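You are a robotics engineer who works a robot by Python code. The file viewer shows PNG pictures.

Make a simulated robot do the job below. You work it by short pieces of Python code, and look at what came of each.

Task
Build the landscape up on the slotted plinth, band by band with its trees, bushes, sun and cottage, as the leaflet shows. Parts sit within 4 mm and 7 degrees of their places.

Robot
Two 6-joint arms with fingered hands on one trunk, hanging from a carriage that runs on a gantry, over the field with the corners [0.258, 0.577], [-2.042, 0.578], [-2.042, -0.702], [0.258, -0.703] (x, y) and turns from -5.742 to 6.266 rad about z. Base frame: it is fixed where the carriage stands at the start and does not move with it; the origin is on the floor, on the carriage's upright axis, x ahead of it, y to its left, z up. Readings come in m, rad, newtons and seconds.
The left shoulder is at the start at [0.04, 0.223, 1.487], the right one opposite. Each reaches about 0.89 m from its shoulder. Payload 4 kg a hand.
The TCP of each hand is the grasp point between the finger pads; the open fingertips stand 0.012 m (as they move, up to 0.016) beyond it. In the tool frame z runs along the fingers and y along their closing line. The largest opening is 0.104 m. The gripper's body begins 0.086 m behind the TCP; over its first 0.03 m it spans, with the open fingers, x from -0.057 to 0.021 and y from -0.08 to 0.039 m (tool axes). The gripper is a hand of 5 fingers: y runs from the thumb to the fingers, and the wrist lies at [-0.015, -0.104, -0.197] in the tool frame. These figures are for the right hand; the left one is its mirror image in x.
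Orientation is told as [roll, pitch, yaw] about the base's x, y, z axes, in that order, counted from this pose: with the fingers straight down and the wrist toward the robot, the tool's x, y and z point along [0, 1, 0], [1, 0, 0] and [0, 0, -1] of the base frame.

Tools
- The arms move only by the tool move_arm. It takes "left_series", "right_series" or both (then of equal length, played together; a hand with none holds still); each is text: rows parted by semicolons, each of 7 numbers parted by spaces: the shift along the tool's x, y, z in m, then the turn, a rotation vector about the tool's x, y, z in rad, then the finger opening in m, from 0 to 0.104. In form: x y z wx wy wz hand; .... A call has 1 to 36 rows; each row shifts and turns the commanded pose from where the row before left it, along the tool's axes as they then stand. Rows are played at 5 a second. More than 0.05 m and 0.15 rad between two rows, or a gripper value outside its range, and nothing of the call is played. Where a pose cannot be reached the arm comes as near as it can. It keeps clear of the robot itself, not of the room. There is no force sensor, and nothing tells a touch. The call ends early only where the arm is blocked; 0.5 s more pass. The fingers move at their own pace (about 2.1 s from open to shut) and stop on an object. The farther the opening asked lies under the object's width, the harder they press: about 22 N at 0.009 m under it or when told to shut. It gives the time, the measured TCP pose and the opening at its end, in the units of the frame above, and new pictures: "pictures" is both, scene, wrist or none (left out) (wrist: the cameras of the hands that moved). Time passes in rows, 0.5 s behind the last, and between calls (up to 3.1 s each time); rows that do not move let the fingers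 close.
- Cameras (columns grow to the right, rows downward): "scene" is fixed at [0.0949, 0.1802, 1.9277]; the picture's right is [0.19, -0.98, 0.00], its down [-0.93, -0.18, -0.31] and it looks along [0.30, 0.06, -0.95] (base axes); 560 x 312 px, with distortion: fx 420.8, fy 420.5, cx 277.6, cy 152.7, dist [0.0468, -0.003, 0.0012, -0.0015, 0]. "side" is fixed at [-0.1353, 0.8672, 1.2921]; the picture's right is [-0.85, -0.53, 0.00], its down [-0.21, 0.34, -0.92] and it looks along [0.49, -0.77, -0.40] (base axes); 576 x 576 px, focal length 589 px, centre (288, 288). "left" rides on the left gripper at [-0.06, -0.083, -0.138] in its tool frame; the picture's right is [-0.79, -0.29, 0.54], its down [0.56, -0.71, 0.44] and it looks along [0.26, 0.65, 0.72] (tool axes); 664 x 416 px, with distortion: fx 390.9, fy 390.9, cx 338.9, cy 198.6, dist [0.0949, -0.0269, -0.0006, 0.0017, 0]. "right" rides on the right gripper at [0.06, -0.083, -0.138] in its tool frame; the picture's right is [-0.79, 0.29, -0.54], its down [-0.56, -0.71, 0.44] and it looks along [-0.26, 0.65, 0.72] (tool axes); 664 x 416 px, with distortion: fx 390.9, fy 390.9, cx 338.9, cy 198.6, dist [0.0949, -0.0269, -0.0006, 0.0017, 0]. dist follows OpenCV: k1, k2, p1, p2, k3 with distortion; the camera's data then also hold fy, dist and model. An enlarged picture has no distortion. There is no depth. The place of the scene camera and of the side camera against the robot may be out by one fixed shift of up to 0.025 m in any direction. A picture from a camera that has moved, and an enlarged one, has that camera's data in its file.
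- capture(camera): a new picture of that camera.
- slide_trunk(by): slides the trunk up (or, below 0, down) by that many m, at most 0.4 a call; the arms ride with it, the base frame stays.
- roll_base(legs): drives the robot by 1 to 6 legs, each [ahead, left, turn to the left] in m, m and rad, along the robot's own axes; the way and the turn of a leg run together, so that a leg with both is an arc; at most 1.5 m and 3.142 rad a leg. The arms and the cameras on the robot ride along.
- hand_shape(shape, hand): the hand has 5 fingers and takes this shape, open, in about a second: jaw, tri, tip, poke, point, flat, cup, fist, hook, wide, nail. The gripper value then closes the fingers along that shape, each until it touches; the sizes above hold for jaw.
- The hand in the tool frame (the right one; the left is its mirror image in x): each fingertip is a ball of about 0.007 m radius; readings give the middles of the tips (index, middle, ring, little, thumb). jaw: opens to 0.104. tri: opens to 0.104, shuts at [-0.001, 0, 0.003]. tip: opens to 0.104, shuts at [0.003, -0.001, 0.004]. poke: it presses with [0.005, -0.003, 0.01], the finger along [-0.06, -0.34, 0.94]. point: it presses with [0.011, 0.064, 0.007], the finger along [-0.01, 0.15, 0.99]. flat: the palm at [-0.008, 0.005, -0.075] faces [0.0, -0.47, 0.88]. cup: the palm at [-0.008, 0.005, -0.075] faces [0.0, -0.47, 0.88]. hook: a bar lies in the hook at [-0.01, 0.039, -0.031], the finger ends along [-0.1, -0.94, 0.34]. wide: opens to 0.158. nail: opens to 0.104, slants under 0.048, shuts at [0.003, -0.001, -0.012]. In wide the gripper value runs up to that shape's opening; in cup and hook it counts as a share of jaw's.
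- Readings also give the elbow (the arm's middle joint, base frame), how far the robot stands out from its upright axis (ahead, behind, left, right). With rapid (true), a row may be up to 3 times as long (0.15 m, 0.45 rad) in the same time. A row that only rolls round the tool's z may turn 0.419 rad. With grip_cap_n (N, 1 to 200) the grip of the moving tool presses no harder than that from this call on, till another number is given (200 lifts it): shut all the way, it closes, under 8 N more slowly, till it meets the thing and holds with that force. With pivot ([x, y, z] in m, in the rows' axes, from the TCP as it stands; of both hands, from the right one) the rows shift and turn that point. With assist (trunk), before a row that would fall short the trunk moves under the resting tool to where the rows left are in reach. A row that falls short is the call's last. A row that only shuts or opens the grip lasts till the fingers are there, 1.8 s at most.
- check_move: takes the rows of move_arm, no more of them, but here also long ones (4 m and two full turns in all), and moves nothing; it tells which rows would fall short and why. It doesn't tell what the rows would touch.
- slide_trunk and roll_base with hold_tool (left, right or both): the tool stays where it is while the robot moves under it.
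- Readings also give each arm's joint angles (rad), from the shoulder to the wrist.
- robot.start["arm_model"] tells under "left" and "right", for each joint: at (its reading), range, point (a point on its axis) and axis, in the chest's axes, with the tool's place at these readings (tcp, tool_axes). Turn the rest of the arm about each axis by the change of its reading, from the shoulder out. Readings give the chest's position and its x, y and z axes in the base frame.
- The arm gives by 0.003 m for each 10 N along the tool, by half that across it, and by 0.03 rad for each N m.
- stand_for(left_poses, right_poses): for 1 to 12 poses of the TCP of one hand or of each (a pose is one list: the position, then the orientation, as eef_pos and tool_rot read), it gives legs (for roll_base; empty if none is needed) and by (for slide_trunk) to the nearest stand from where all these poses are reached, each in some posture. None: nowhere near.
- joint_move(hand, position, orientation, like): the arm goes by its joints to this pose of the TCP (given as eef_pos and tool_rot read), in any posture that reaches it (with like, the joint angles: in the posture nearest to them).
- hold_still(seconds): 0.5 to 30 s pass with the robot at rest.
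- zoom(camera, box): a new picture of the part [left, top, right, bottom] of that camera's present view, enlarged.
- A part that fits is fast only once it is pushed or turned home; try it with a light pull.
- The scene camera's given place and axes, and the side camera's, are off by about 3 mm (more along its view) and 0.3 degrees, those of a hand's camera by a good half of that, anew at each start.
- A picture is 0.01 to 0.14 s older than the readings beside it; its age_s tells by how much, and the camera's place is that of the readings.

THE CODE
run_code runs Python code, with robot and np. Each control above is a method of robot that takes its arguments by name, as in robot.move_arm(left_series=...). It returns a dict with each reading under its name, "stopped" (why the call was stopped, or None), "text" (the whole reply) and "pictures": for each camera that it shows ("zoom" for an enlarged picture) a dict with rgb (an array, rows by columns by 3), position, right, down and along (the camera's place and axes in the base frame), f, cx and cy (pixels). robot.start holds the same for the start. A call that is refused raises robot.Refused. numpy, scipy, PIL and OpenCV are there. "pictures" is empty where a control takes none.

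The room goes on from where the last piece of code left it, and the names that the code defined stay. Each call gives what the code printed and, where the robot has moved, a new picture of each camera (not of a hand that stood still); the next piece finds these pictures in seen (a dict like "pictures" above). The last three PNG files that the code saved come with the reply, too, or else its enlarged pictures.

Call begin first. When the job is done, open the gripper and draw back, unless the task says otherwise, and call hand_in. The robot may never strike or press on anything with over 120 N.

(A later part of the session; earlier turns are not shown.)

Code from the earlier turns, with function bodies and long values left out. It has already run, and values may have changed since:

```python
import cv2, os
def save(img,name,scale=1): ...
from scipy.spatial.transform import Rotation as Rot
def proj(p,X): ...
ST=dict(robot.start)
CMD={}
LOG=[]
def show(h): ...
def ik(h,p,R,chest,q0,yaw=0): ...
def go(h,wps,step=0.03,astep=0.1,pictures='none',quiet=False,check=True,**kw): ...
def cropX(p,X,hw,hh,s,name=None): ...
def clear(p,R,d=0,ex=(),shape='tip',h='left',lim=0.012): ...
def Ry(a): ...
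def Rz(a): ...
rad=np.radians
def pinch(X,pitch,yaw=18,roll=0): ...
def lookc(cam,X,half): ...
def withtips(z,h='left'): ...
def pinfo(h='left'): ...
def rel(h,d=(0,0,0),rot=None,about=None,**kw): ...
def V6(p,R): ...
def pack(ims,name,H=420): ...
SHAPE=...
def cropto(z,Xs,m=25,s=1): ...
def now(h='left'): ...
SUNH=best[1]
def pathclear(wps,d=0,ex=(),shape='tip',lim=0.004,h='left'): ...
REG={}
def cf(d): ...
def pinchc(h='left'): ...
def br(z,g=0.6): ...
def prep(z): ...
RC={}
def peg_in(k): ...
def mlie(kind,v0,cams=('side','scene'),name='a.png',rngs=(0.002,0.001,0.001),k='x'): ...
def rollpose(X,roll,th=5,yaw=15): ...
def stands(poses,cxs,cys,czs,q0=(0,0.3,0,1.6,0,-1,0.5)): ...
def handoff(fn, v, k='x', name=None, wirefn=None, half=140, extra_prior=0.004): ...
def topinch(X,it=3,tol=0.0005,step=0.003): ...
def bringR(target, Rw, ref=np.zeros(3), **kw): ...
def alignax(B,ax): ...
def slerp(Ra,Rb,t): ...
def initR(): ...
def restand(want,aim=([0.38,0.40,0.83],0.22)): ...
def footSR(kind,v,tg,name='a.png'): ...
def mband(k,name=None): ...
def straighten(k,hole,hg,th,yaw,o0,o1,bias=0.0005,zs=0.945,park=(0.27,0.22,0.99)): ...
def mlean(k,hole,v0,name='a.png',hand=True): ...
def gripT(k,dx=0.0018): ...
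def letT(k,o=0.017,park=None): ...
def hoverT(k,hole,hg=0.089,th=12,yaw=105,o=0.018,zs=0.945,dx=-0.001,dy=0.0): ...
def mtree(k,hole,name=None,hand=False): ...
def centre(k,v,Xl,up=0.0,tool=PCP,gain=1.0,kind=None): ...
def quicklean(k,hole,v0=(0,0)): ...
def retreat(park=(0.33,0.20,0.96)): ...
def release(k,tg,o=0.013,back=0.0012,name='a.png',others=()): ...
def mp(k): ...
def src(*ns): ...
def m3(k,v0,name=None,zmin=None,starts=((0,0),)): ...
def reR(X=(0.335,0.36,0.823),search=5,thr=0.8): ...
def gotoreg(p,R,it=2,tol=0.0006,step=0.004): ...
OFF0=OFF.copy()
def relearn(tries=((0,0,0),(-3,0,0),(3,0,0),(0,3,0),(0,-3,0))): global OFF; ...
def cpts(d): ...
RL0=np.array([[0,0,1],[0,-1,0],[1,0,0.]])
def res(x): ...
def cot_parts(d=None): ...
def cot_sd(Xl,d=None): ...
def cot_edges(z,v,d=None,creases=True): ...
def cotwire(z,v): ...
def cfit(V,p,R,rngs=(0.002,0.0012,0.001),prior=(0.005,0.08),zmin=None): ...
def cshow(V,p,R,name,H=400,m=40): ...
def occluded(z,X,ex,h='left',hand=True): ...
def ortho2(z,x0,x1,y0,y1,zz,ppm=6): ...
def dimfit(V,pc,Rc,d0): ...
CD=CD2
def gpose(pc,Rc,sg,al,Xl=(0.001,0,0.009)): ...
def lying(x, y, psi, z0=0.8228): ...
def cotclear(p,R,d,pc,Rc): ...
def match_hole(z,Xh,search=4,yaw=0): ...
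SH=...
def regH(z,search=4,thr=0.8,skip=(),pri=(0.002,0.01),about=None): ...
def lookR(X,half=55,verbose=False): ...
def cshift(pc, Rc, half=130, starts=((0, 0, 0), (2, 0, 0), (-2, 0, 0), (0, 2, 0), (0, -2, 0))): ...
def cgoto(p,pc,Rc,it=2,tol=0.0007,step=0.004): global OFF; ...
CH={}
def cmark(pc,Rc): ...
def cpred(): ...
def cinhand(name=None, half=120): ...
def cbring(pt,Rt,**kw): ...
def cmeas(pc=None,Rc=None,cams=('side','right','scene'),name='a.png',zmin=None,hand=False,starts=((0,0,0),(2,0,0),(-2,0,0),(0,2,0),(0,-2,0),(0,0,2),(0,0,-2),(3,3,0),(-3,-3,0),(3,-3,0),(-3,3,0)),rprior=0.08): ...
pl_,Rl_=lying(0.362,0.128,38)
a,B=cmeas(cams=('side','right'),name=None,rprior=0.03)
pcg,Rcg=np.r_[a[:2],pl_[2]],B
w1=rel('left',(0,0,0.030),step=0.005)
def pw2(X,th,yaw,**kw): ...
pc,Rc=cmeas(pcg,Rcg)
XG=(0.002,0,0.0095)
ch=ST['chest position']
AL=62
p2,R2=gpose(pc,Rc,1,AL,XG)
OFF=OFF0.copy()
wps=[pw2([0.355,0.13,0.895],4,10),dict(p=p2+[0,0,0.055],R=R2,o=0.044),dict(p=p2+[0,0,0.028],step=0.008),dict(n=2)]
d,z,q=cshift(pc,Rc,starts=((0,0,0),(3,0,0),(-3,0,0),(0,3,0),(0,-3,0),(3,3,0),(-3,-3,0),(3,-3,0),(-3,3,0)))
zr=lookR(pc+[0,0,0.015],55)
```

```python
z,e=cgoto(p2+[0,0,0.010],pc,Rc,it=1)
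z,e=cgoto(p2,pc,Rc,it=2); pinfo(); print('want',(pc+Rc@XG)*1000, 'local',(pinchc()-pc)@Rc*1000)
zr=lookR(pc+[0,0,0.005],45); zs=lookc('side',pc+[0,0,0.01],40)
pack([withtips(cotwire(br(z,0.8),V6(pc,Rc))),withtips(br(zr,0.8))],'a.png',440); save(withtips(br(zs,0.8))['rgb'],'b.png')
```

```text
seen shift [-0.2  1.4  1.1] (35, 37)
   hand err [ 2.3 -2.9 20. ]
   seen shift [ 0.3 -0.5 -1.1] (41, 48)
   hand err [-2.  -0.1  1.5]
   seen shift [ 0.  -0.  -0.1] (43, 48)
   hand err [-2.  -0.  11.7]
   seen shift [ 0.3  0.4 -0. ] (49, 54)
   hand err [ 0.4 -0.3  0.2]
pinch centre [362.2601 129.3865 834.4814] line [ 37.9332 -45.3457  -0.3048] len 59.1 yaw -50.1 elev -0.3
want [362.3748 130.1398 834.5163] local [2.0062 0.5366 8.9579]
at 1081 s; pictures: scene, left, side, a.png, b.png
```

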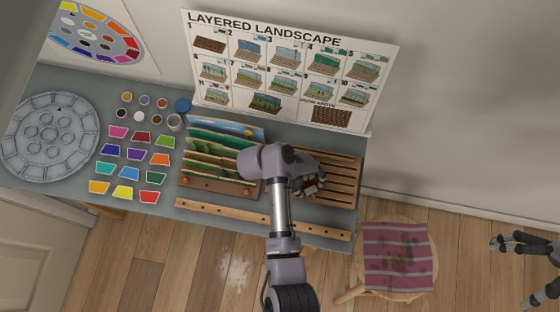

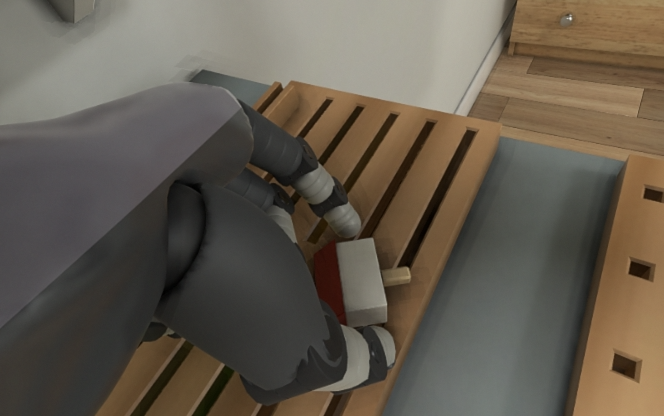

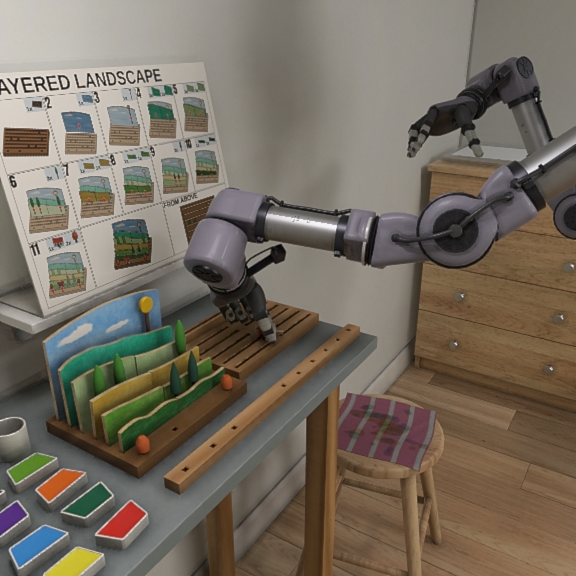

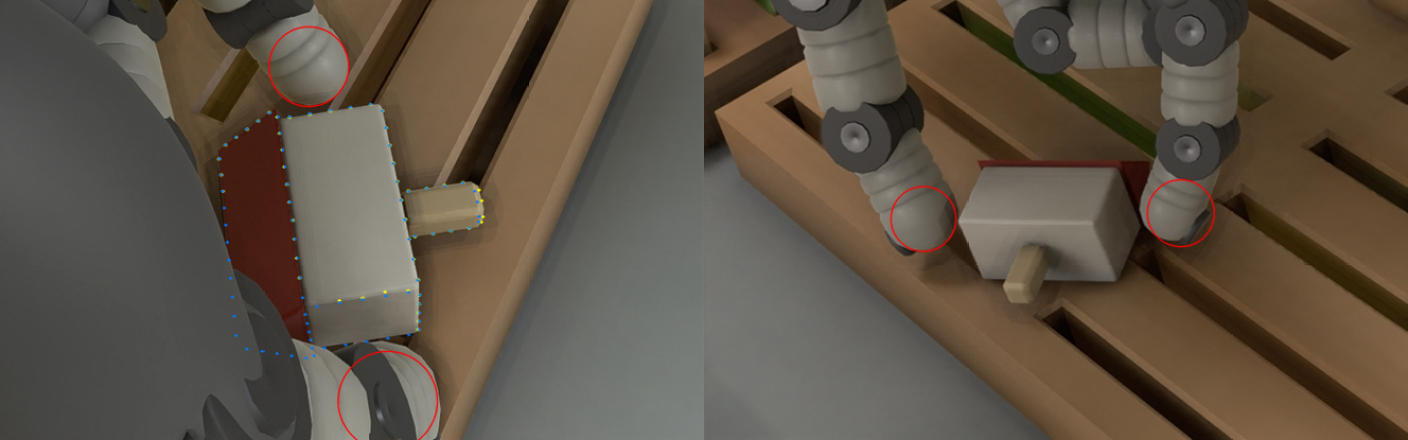

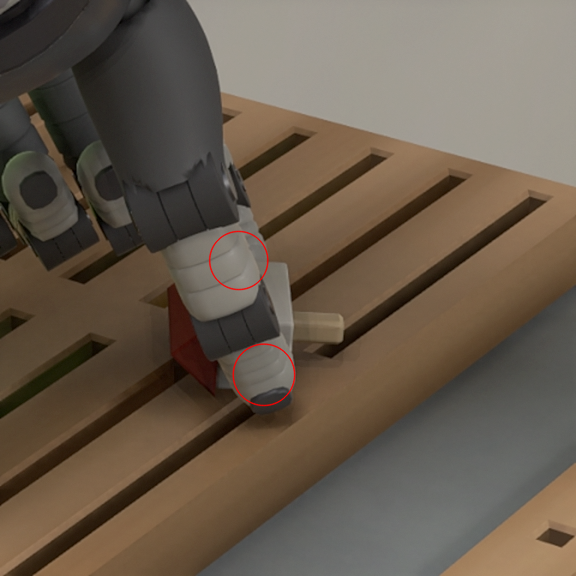

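```python
cmark(pc,Rc)
go('left',[dict(o=0.0,n=3)],grip_cap_n=8,quiet=True); pinfo(); print(ST['left_opening'])
go('left',[rel('left',(0,0,0.03),step=0.004)],quiet=True)
a,B,z,q=cinhand(); assert q>0.6; cmark(a,B)
Rs=Rz(rad(-90)); Rly=Rz(rad(90))@RL0
wps=[cbring([0.35,0.13,0.875],Rz(rad(65))@Ry(rad(-20))@RL0,step=0.015),cbring([0.345,0.15,0.875],Rz(rad(90))@Ry(rad(-50))@RL0,step=0.015),cbring([0.34,0.18,0.875],Rs,step=0.015),dict(n=2)]
pathclear(wps,12.5,lim=0.02); go('left',wps,quiet=True); print(ST['left_joint angles'])
a,B,z,q=cinhand()
a,B=cmeas(a,B,cams=('side','right','scene'),rprior=0.03); print(np.degrees(Rot.from_matrix(B@Rs.T).as_rotvec()))
save(withtips(cotwire(br(z,0.8),V6(*cpred())))['rgb'],'b.png')
```

```text
pinch centre [363.7207 129.9355 834.2378] line [ 25.0141 -33.4099   0.5765] len 41.7 yaw -53.2 elev 0.8
0.0268
   inhand change mm [0.3 0.8 1.7] deg [-0.7  0.3 -1.5] (37, 42)
path clearance {}
[0.15, -0.028, 0.0, 1.442, -1.271, -0.911, 0.241]
   inhand change mm [-0.6 -1.3 -0.6] deg [-1.8 -1.4 -1. ] (33, 37)
cottage [337.76 187.3  881.06] vs guess [1.4 5.4 1. ] [1.9 0.6 0.9] [57, 0, 35] [64, 0, 37]
[ 0.5537 -0.9984 -0.1546]
at 1090 s; pictures: scene, left, side, a.png, b.png
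```

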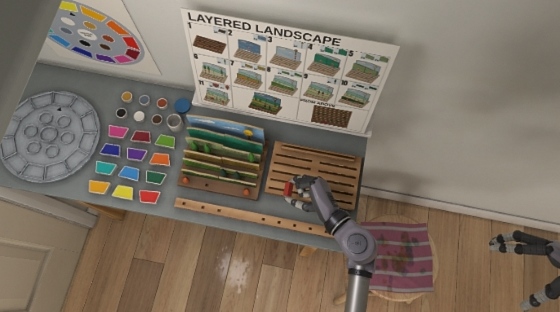

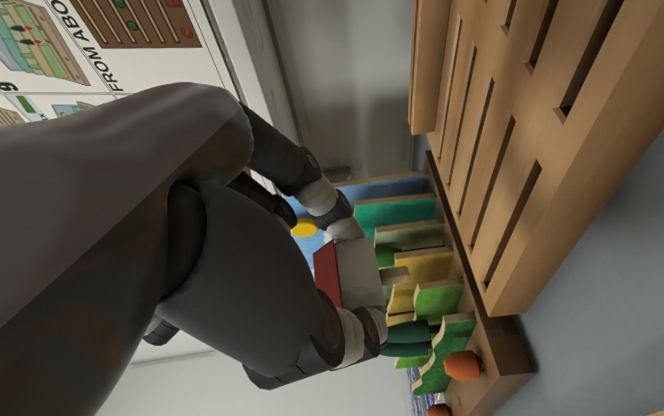

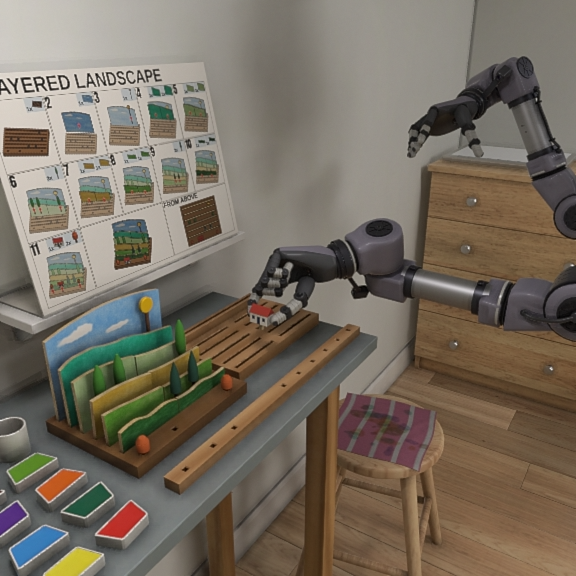

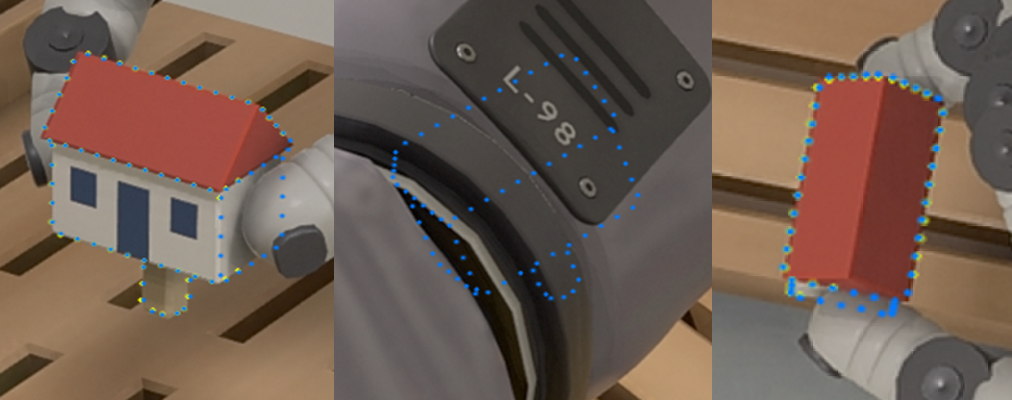

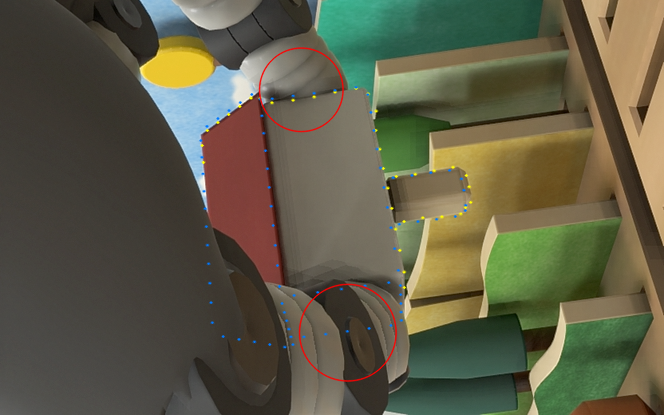

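```python
def cupd(a,B):
    # trust the fixed cameras for the world pose; shift the arm model to agree
    global OFF
    OFF=OFF+(a-cpred()[0]); REG.clear(); cmark(a,B)
cupd(a,B)
hs=SH['a']; PLN=CD[6]
wps=[cbring([0.27,0.24,0.875],Rs,step=0.02),cbring(hs+[0,0,0.05],Rs,step=0.025),cbring(hs+[0,0,PLN+0.012],Rs,step=0.008),dict(n=2)]
pathclear(wps+[cbring(hs,Rs)],12.5,lim=0.02); go('left',wps,quiet=True); print(ST['left_joint angles'])
a,B=cmeas(cams=('side','scene'),rprior=0.03)
def cerr(a,B,hole,Rt):
    e=a+B@[0,0,-PLN]-hole; r=np.degrees(Rot.from_matrix(B@Rt.T).as_rotvec()); print('peg end - hole mm',np.round(e*1000,2),'deg',np.round(r,2)); return e,r
cerr(a,B,hs,Rs); cupd(a,B)
```

```text
path clearance {'strip': (2.7, 'thumb'), 'plinth': (9.1, 'index'), 'table': (11.9, 'cam')}
[-0.054, 0.513, 0.0, 1.382, -0.89, -0.759, 0.503]
cottage [265.95 399.53 844.56] vs guess [-0.5 -0.8  0.7] [0.8 0.6 1.1] [51, 16] [54, 17]
peg end - hole mm [ 1.61 -1.96 13.4 ] deg [0.49 0.43 0.83]
at 1093 s; pictures: scene, left, side, a.png
```

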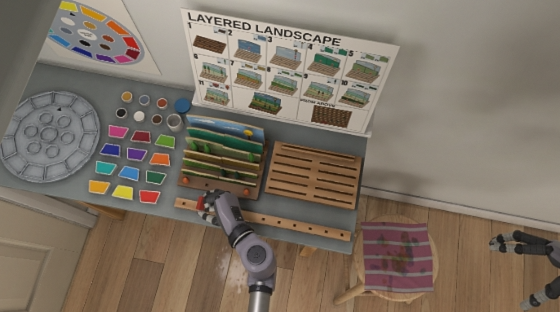

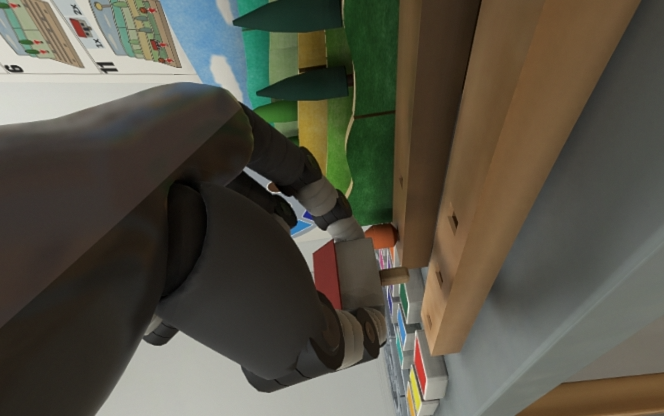

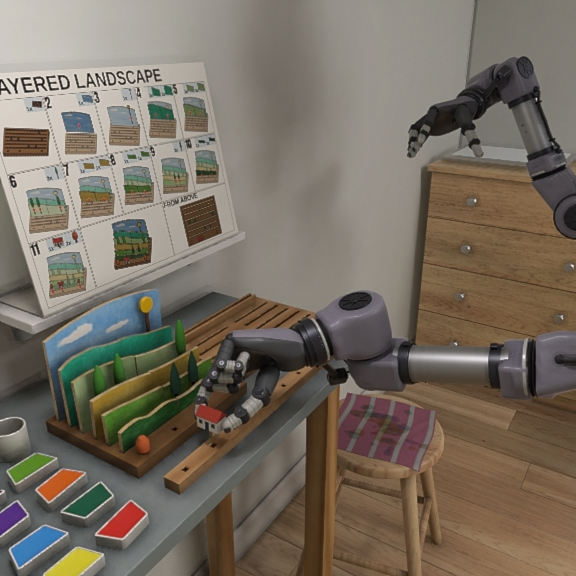

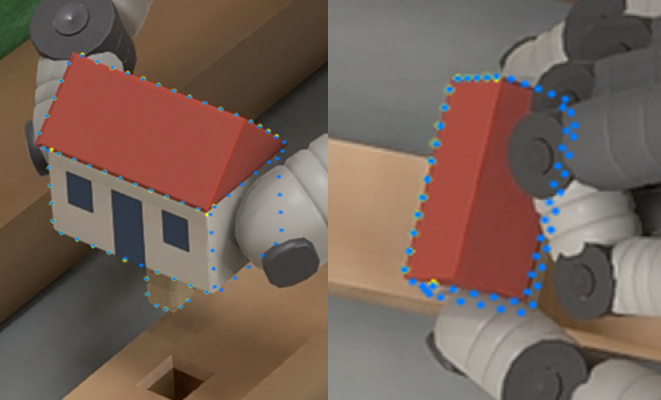

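```python
def handH(X,half=130,skip=(),thr=0.75):
    zf=lookc('left',X,200); q,w=regH(zf,5,thr,skip=skip,pri=(0.002,0.004),about=now()[0]); z=lookc('left',X,half)
    for k_ in('position','right','down','along'): z[k_]=q[k_]
    z['reg']=q['reg']; print('   hand reg',q.get('used'),q.get('res'),np.round(w*1000,1)); return z
def cmeas2(hole,cams=('side','scene','hand'),name='a.png',zmin=None,skip=(),rprior=0.03):
    pc,Rc=cpred(); c=pc+Rc@[0,0,0.003]; V=[]
    for k_ in cams:
        z=lookR(c) if k_=='right' else handH(c,skip=skip) if k_=='hand' else lookc(k_,c,48)
        if k_=='hand' and z['reg']<1: z['w']=0.15
        V.append(prep(z))
    best=None
    for d0 in((0,0,0),(1.5,0,0),(-1.5,0,0),(0,1.5,0),(0,-1.5,0),(0,0,1.5),(0,0,-1.5)):
        try: p_,R_,g,t=cfit(V,pc+np.array(d0)/1000,Rc,(0.0018,0.0012,0.0008),prior=(0.005,rprior),zmin=zmin)
        except Exception: continue
        if best is None or sum(g)>sum(best[2]): best=(p_,R_,g,t)
        if sum(best[2])>0.72*sum(best[3]): break
    p_,R_,g,t=best; cfit(V,p_,R_,(0.0008,),prior=(0.0001,0.001),zmin=zmin); CH['q']=sum(g)/max(1,sum(t))
    print('   vs guess',np.round((p_-pc)*1000,1),np.round(np.degrees(Rot.from_matrix(R_@Rc.T).as_rotvec()),1),g,t)
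    if name:
        cs=np.array([[x,y,z] for x in(-.01,.01) for y in(-.017,.017) for z in(-.016,.026)]); ims=[]
        for z in V:
            q=cotwire(br(z,0.75),V6(p_,R_))
            for u,w in proj(z,[hole+[i*0.0044,j*0.0044,0] for i in(-1,1) for j in(-1,1)]): cv2.circle(q['rgb'],(int(u*16),int(w*16)),14,(0,255,0),-1,cv2.LINE_AA,4)
            ims.append(cropto(q,np.vstack([p_+cs@R_.T,hole]),20,2))
        pack(ims,name,440)
    return p_,R_
go('left',[cbring(hs+[0,0,PLN+0.004],Rs,step=0.004,n=3)],quiet=True,check=False)
a,B=cmeas2(hs); cerr(a,B,hs,Rs); cupd(a,B)
```

```text
hand reg ['b'] 0.0020527751398338387 [ 0.4 -0.2  0.4 -0.1 -0.   0.1]
   vs guess [ 0.1 -0.1  0.2] [-0.3 -0.4  0.2] [53, 17, 34] [55, 17, 43]
peg end - hole mm [-1.33  0.78  4.11] deg [-0.22 -0.03  0.28]
at 1094 s; pictures: scene, left, side, a.png
```

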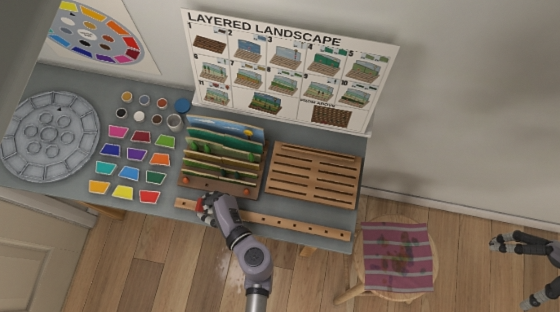

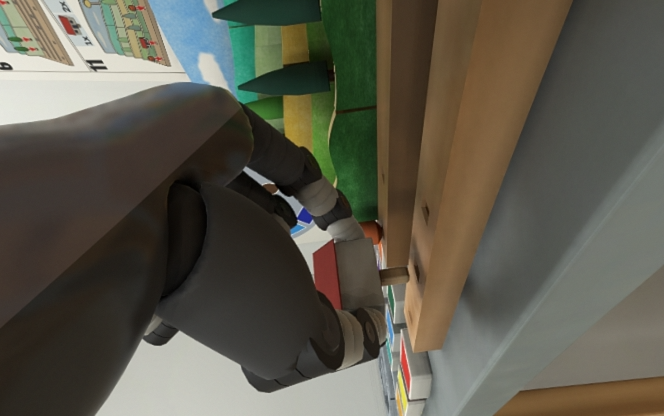

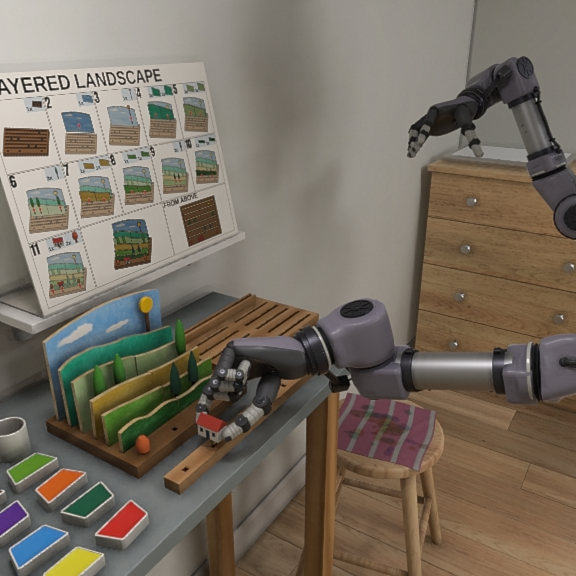

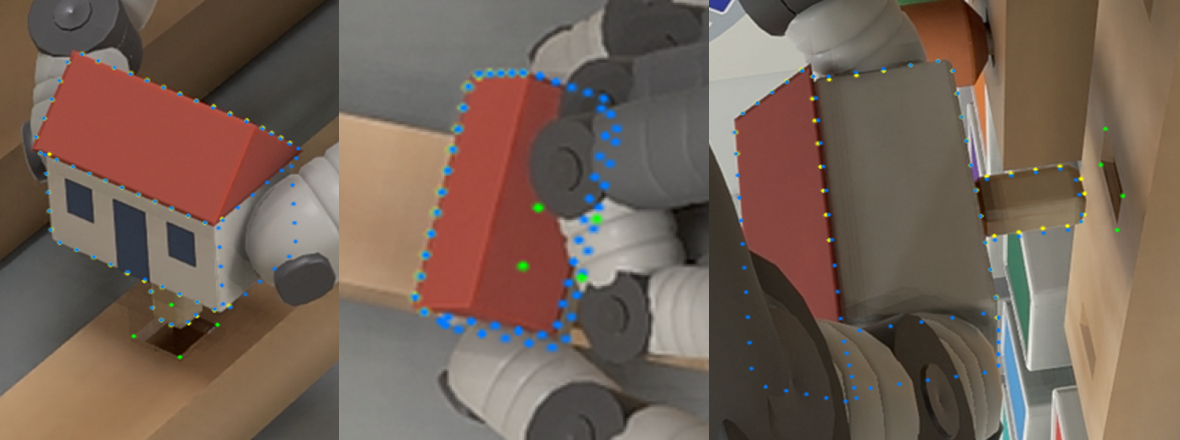

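```python
def cstep(hole,Rt,h,gain=0.8,**kw):
    e=CH['p']+CH['Rw']@[0,0,-PLN]-hole-[0,0,h]; g=np.where(abs(e)<0.0002,0,np.where(abs(e)>0.003,1,gain))
    go('left',[rel('left',-g*e,n=2,step=0.002)],quiet=True,check=False)
    a,B=cmeas2(hole,**kw); e,r=cerr(a,B,hole,Rt); cupd(a,B); return e,r
for i in range(4):
    e,r=cstep(hs,Rs,0.0015,gain=0.7)
    if CH['q']<0.6 or max(abs(e[:2]))<0.00045: break
```

```text
hand reg None None [0. 0. 0. 0. 0. 0.]
   vs guess [-0.2  0.6  0.2] [ 0.3  0.3 -0.1] [49, 17, 28] [55, 17, 42]
peg end - hole mm [-0.62 -0.72  1.86] deg [0.09 0.2  0.26]
   hand reg None None [0. 0. 0. 0. 0. 0.]
   vs guess [ 0.5 -0.3 -0.2] [ 0.1  0.2 -0.1] [52, 17, 19] [55, 17, 43]
peg end - hole mm [-0.41 -0.94  1.63] deg [0.17 0.42 0.14]
   hand reg None None [0. 0. 0. 0. 0. 0.]
   vs guess [-0.5 -0.2 -0.3] [-0.1 -0.1  0. ] [51, 17, 23] [54, 17, 43]
peg end - hole mm [0.4  0.08 1.61] deg [0.01 0.3  0.13]
at 1096 s; pictures: scene, side, a.png
```

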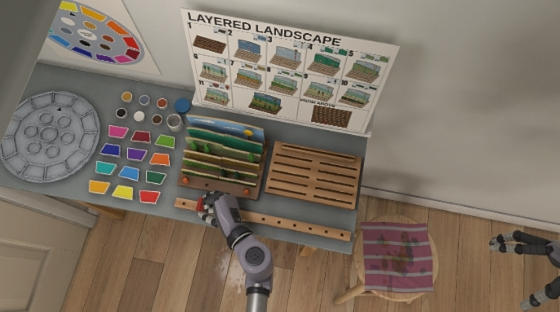

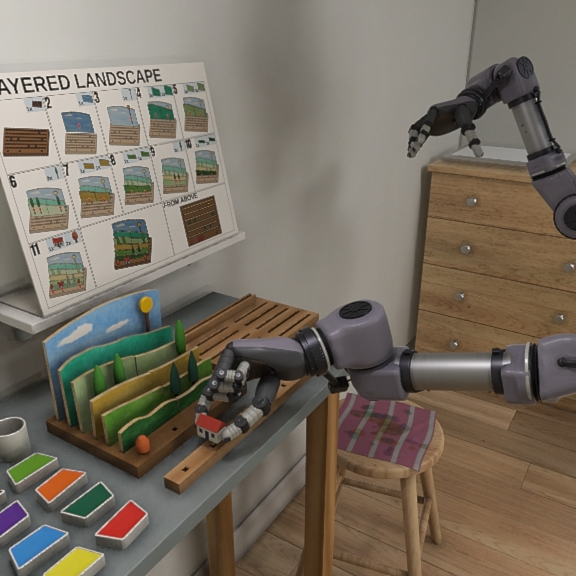

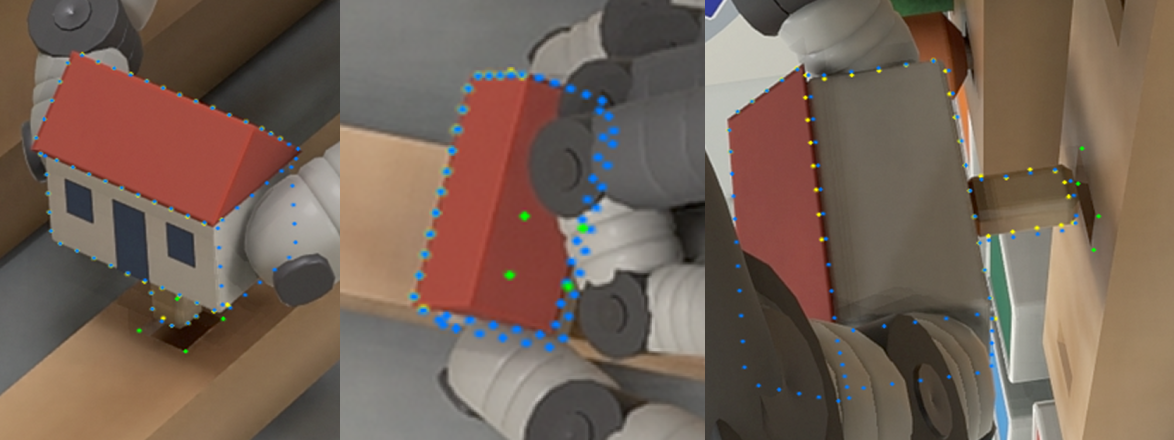

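```python
go('left',rel('left',(-0.0002,0,-0.0066),step=0.0015),quiet=True,check=False)
a,B=cmeas2(hs,zmin=0.8195); e,r=cerr(a,B,hs,Rs); cupd(a,B)
```

```text
hand reg None None [0. 0. 0. 0. 0. 0.]
   vs guess [-0.2  0.4  0.9] [-0.2  1.2 -0.5] [49, 17, 21] [52, 18, 35]
peg end - hole mm [ 0.11  0.73 -1.71] deg [-0.11  1.47 -0.34]
at 1097 s; pictures: scene, left, side, a.png
```

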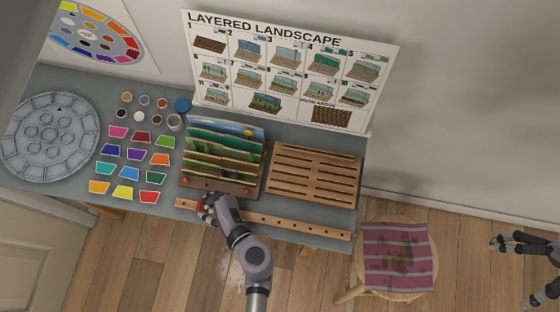

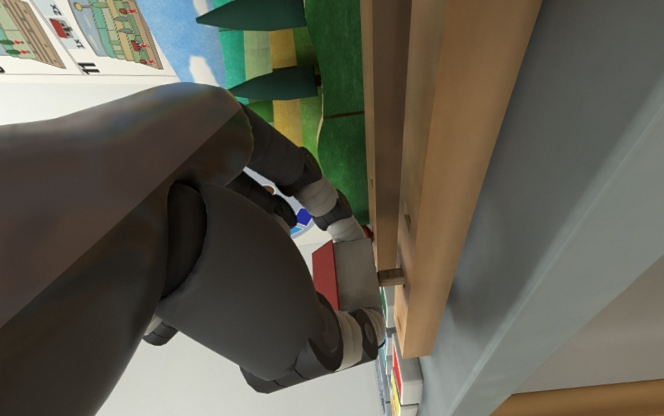

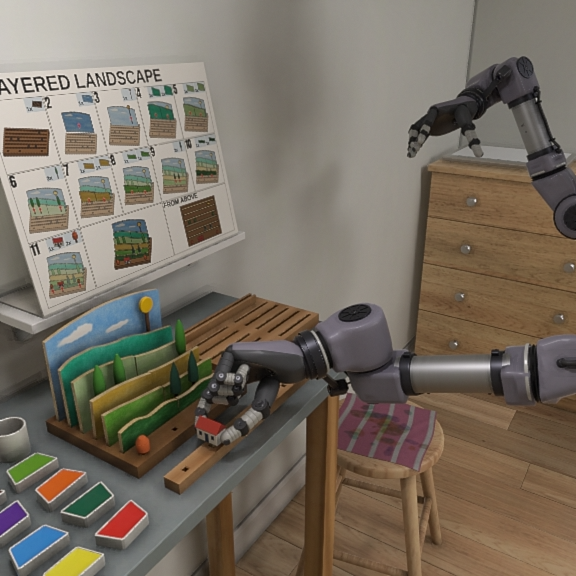

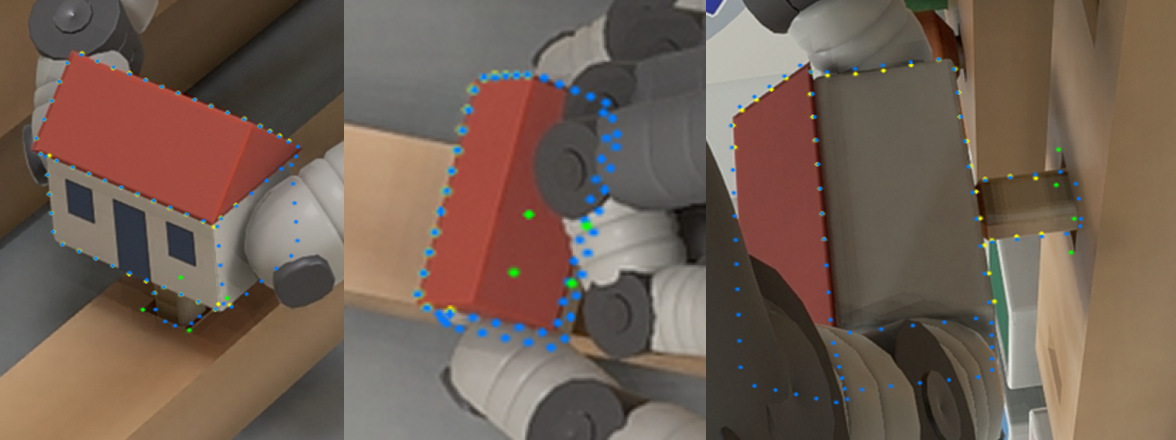

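```python
show('left')
go('left',[rel('left',(0,-0.0004,0.003),step=0.0015),rel('left',(-0.0001,-0.0009,0.003),n=2)],quiet=True,check=False); show('left')
a,B=cmeas2(hs,zmin=0.8195); e,r=cerr(a,B,hs,Rs); cupd(a,B)
for n in('b','c'):
    m=match_hole(lookc('side',SH[n],48),SH[n],3); print(n,m and (round(m[0],2),np.round((m[1]-SH[n])*1000,2)))
```

```text
left t=1097.4 pos [0.2646 0.3956 0.8398] rpy [ 1.067 -0.189  0.049] open 0.0271 | meas-cmd mm [ 0.4 -4.8  4.9] mrad [ 0.2  2.2 -4. ]
left t=1098.5 pos [0.2648 0.3963 0.8414] rpy [ 1.067 -0.187  0.05 ] open 0.0272 | meas-cmd mm [ 0.7 -3.2  3.5] mrad [ 0.1  4.2 -3. ]
   hand reg None None [0. 0. 0. 0. 0. 0.]
   vs guess [-0.2 -0.4 -1.1] [ 0.3 -1.1  0.4] [45, 16, 15] [48, 16, 40]
peg end - hole mm [-0.42  0.19 -1.79] deg [0.07 0.47 0.04]
b None
c (0.96, array([-0.14,  0.11,  0.  ]))
at 1099 s; pictures: scene, side, a.png
```

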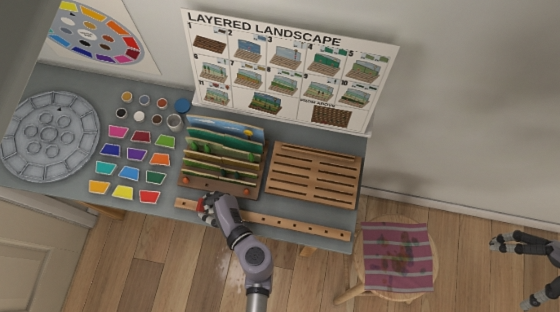

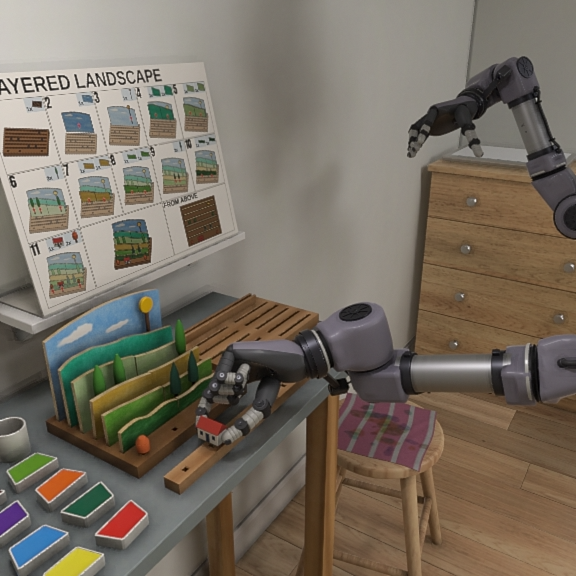

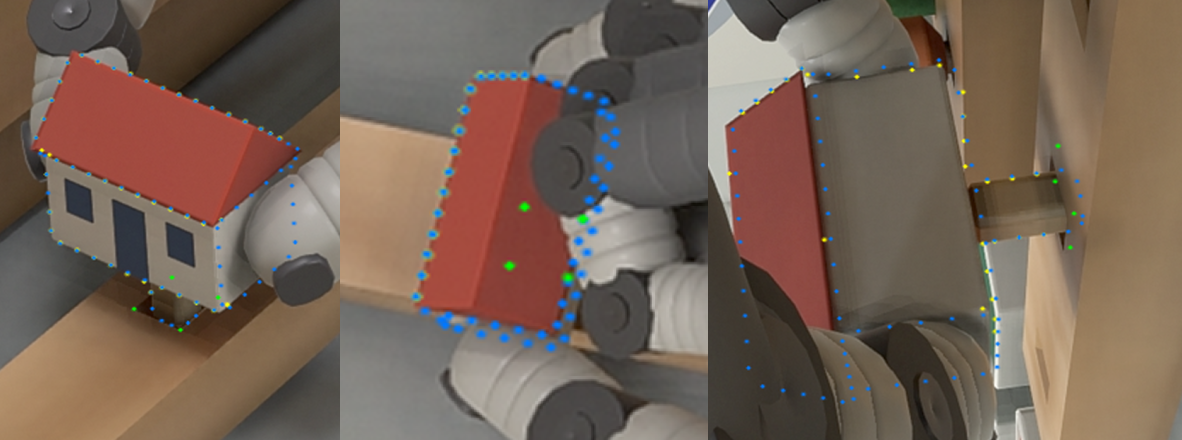

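```python
go('left',[rel('left',(0.0003,-0.0002,-0.0025),step=0.001,n=2)],quiet=True,check=False); show('left')
a,B=cmeas2(hs,zmin=0.8195,cams=('side','scene')); e,r=cerr(a,B,hs,Rs); cupd(a,B)
z=lookc('left',hs+[0,0,0.004],60); zs=lookc('side',hs+[0,0,0.004],48); pack([br(z,0.7),cropX(br(zs,0.6),hs+[0,0,0.004],90,90,2)],'b.png',440)
```

```text
left t=1099.2 pos [0.2646 0.3959 0.8401] rpy [ 1.067 -0.189  0.05 ] open 0.0272 | meas-cmd mm [ 0.2 -3.4  4.7] mrad [ 0.2  2.2 -3. ]
   vs guess [0.1 0.2 0.2] [-1.2  0.  -0.1] [47, 17] [51, 17]
peg end - hole mm [-0.6   0.65 -3.4 ] deg [-1.09  0.46 -0.  ]
at 1099 s; pictures: scene, side, a.png, b.png
```

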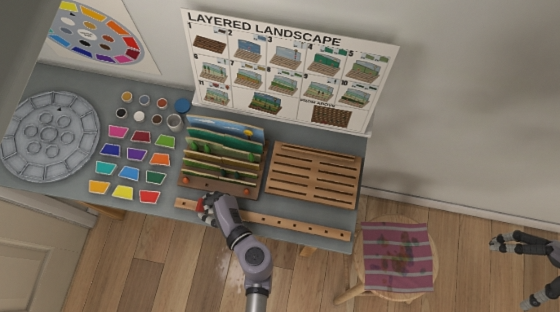

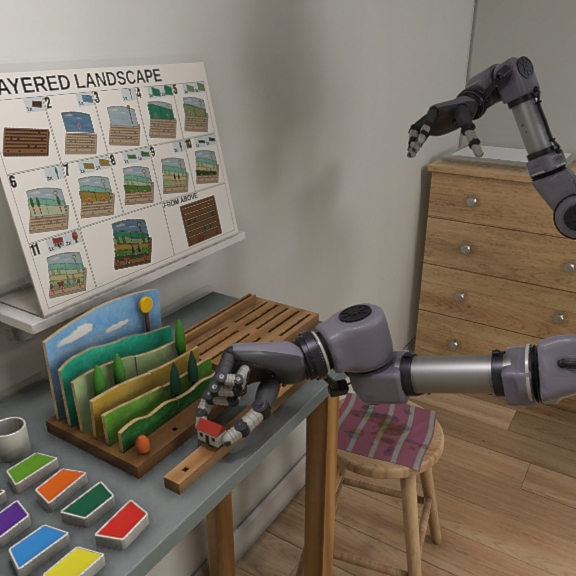

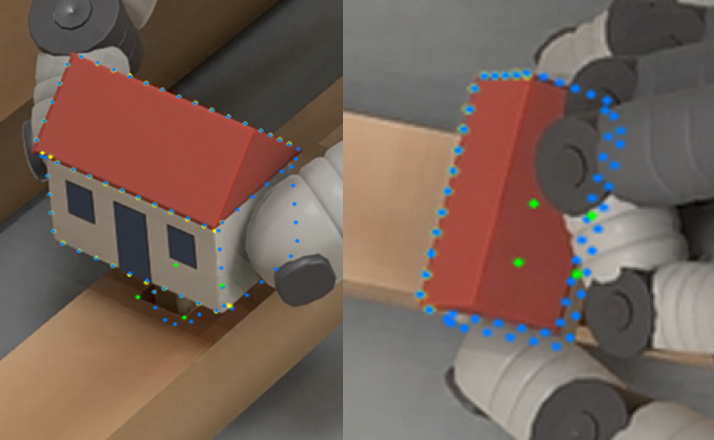

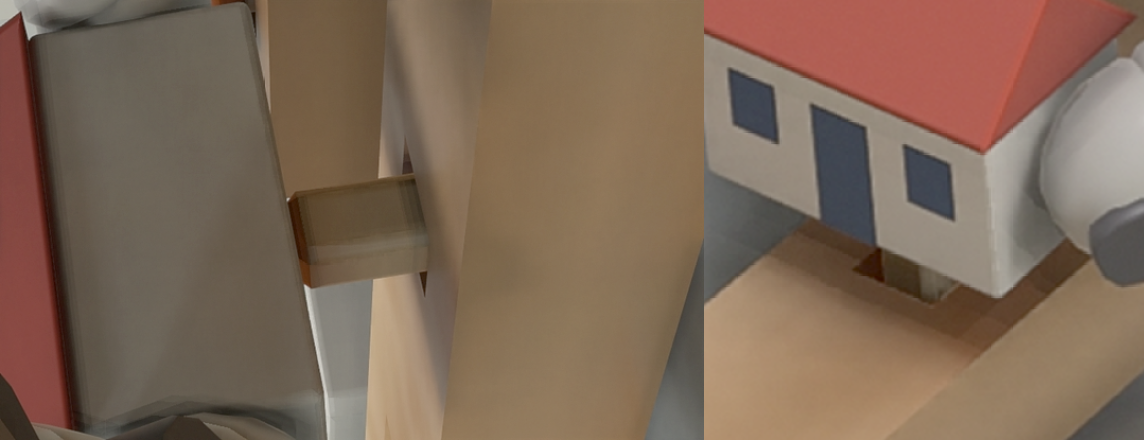

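```python
for L in LOG[-10:]: print(round(L[1],1),np.round(L[2]*1000,1),np.round((L[4]-L[2])*1000,1))
go('left',[rel('left',(0.0003,-0.0004,-0.003),step=0.001,n=2)],quiet=True,check=False); show('left')
a,B=cmeas2(hs,zmin=0.8195,cams=('side','scene')); e,r=cerr(a,B,hs,Rs); cupd(a,B)
z=lookc('left',hs+[0,0,0.004],60); zs=lookc('side',hs+[0,0,0.004],48); pack([br(z,0.7),cropX(br(zs,0.6),hs+[0,0,0.004],90,90,2)],'b.png',440)
```

```text
1085.0 [366.  135.6 862.1] [-1.4 -5.2  3.9]
1089.5 [337.9 183.2 890.9] [-0.5 -3.2  2.2]
1093.2 [264.5 397.6 853. ] [ 2.  -3.9  2.9]
1094.3 [262.8 399.8 843.6] [ 0.4 -2.7  2.4]
1095.1 [263.7 399.2 841.8] [ 0.3 -5.1  1.8]
1095.5 [264.1 399.7 841.5] [-0.4 -5.6  1.9]
1096.0 [264.4 400.4 841.5] [ 0.3 -4.2  2.8]
1097.4 [264.2 400.4 834.9] [ 0.4 -4.8  4.9]
1098.5 [264.1 399.5 837.9] [ 0.7 -3.2  3.5]
1099.2 [264.4 399.3 835.4] [ 0.2 -3.4  4.7]
left t=1100.3 pos [0.264  0.3963 0.8366] rpy [ 1.067 -0.187  0.05 ] open 0.0272 | meas-cmd mm [-0.7 -2.6  4.2] mrad [ 0.1  4.2 -3. ]
   vs guess [0.3 0.1 0.4] [ 1.3  0.5 -0.1] [46, 17] [50, 18]
peg end - hole mm [ 0.    0.42 -6.21] deg [ 0.21  0.95 -0.08]
at 1100 s; pictures: scene, left, side, a.png, b.png
```

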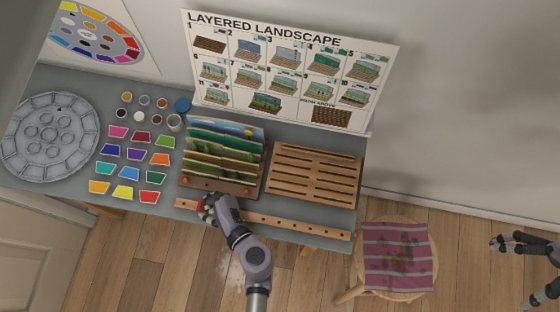

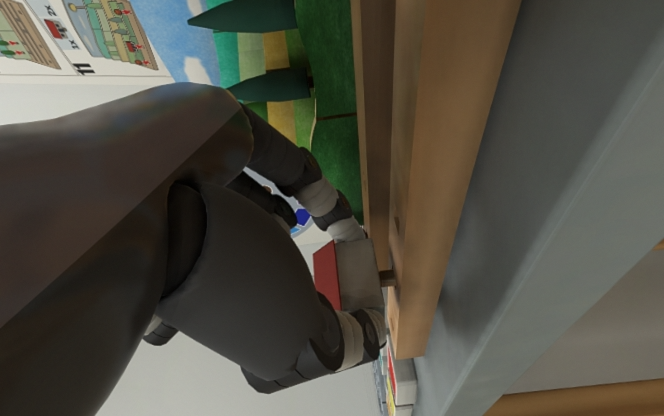

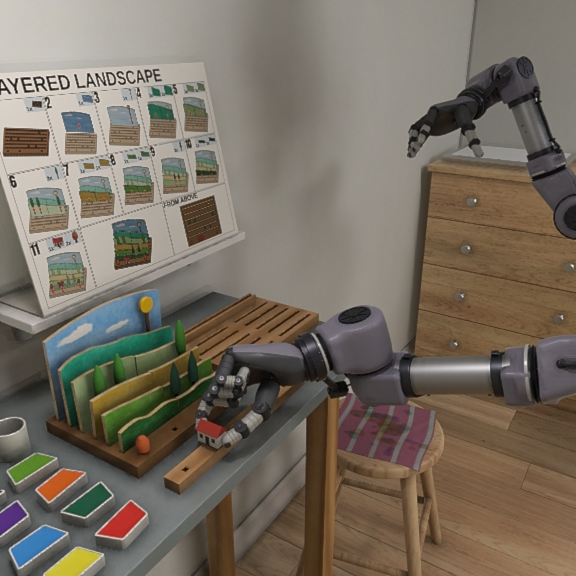

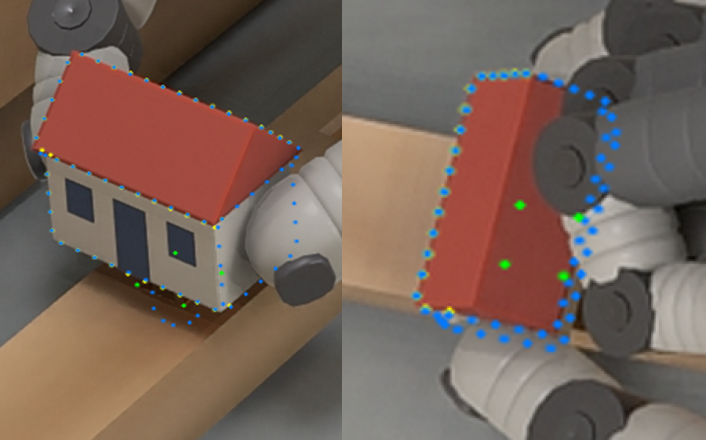

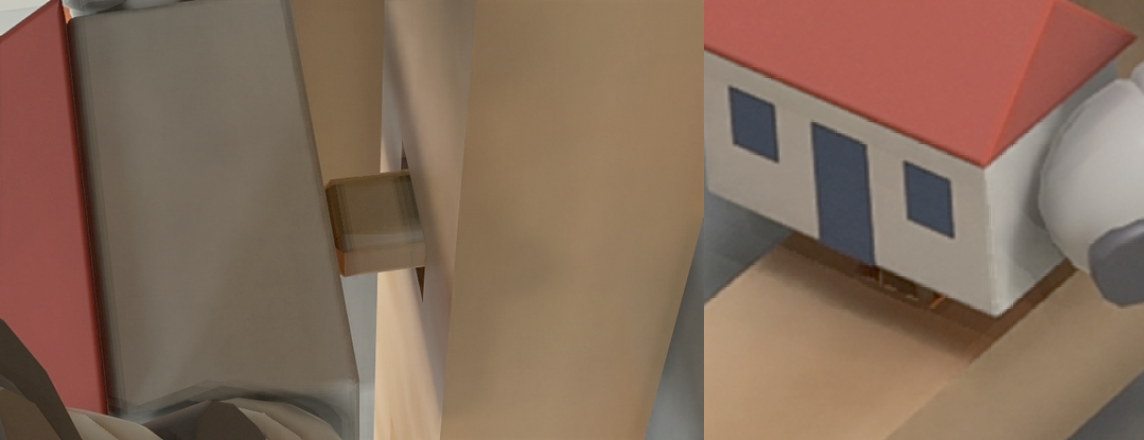

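```python
go('left',[rel('left',(0.0,-0.0003,-0.004),step=0.001,n=2)],quiet=True,check=False); show('left')
a,B=cmeas2(hs,zmin=0.8195,cams=('side','scene'),name=None); e,r=cerr(a,B,hs,Rs); cupd(a,B)
assert e[2]<-0.008
go('left',[dict(o=0.042,n=3)],quiet=True,check=False); pinfo()
a,B=cmeas2(hs,zmin=0.8195,cams=('side','scene')); e,r=cerr(a,B,hs,Rs); pc,Rc=a,B
```

```text
left t=1101.4 pos [0.2645 0.3962 0.8331] rpy [ 1.067 -0.187  0.05 ] open 0.0272 | meas-cmd mm [-0.2 -2.4  4.7] mrad [ 0.1  4.2 -3. ]
   vs guess [-0.1 -0.1 -0.1] [ 0.  -0.4  0.1] [44, 17] [48, 17]
peg end - hole mm [-0.08  0.48 -9.86] deg [ 0.23  0.57 -0.02]
pinch centre [265.0288 401.5837 829.7658] line [56.2508  0.5948  3.1287] len 56.3 yaw 0.6 elev 3.2
   vs guess [ 0.2 -0.5 -1.8] [0.3 0.1 0.1] [55, 23] [62, 30]
peg end - hole mm [  0.1    0.03 -11.54] deg [0.52 0.72 0.04]
at 1103 s; pictures: scene, left, side, a.png
```

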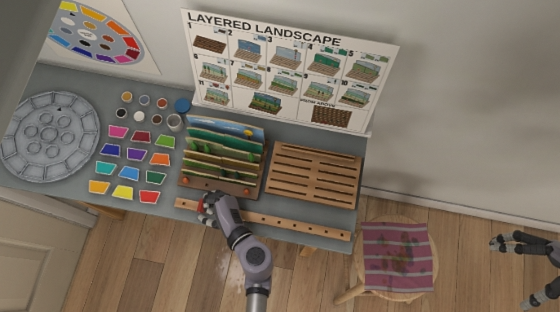

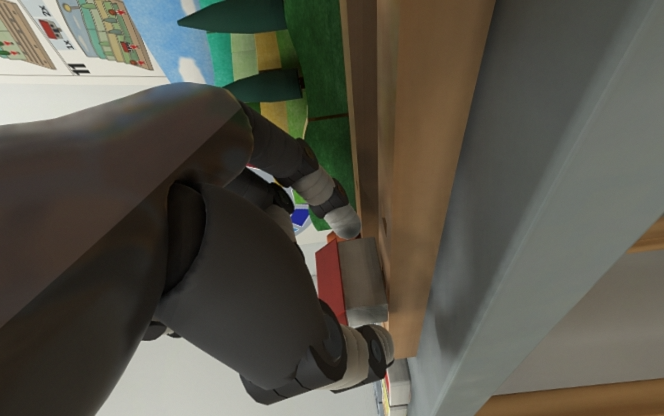

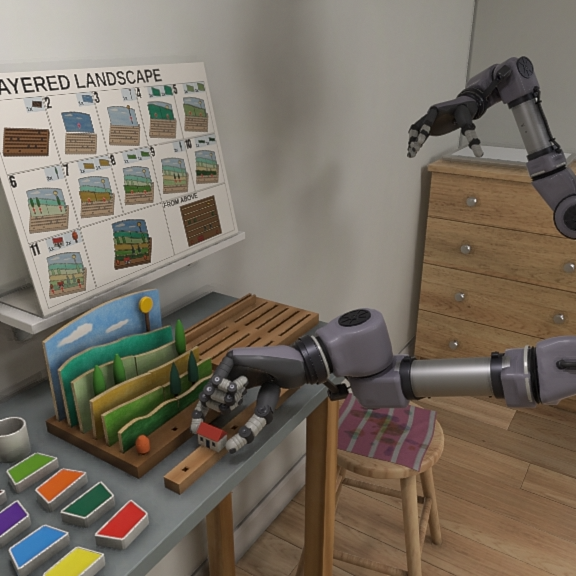

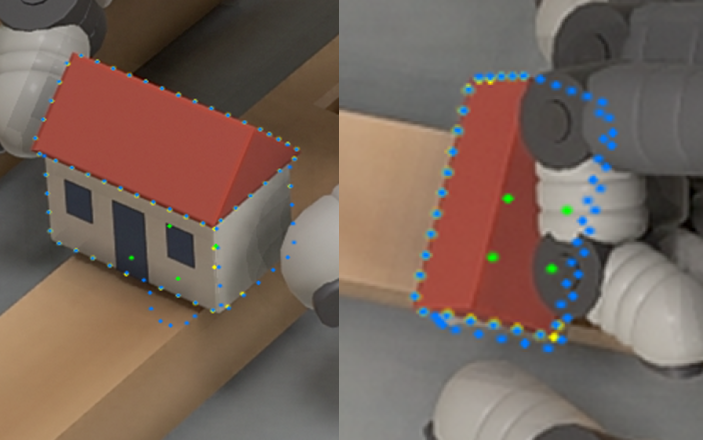

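```python
XG3=(0,0,0.011); AL3=-4
p3,R3=gpose(pc,Rs,1,AL3,XG3); pm,Rm_=gpose(pc,Rs,1,30,XG3); dcmd=CMD['left']['p']-now()[0]; print(dcmd*1000)
wps=[rel('left',(0,0,0.03),step=0.006),dict(p=pm+[0,0,0.034],R=Rm_),dict(p=p3+[0,0,0.034],R=R3),dict(n=2)]
pathclear(wps,19,lim=0.015); go('left',wps,quiet=True); print(ST['left_joint angles'])
OFF=OFF0.copy(); REG.clear(); relearn()
d,z,q=cshift(pc,Rc,starts=((0,0,0),(3,0,0),(-3,0,0),(0,3,0),(0,-3,0),(3,3,0),(-3,-3,0),(3,-3,0),(-3,3,0))); pinfo()
zr=lookR(pc+[0,0,0.015],55,True)
pack([withtips(cotwire(br(z,0.8),V6(pc+d,Rc))),withtips(cotwire(br(zr,0.8),V6(pc,Rc)))],'a.png',440)
```

```text
[-0.6842 -1.9958 -6.5906]
path clearance {'plinth': (10.4, 'index'), 'strip': (10.2, 'thumb')}
[-0.068, 1.082, 0.0, 1.487, 1.082, -0.791, 0.127]
   no reg
   seen shift [-2.3 -1.5  5. ] (43, 53)
pinch centre [264.1749 400.771  869.5021] line [56.2997  2.1476  0.145 ] len 56.3 yaw 2.2 elev 0.1
right 3 ['b', 's5', 'cot'] 0.043242077194278944 [ 0.2  0.  -0.6  1.  -0.9  0.3]
at 1107 s; pictures: scene, left, side, a.png
```

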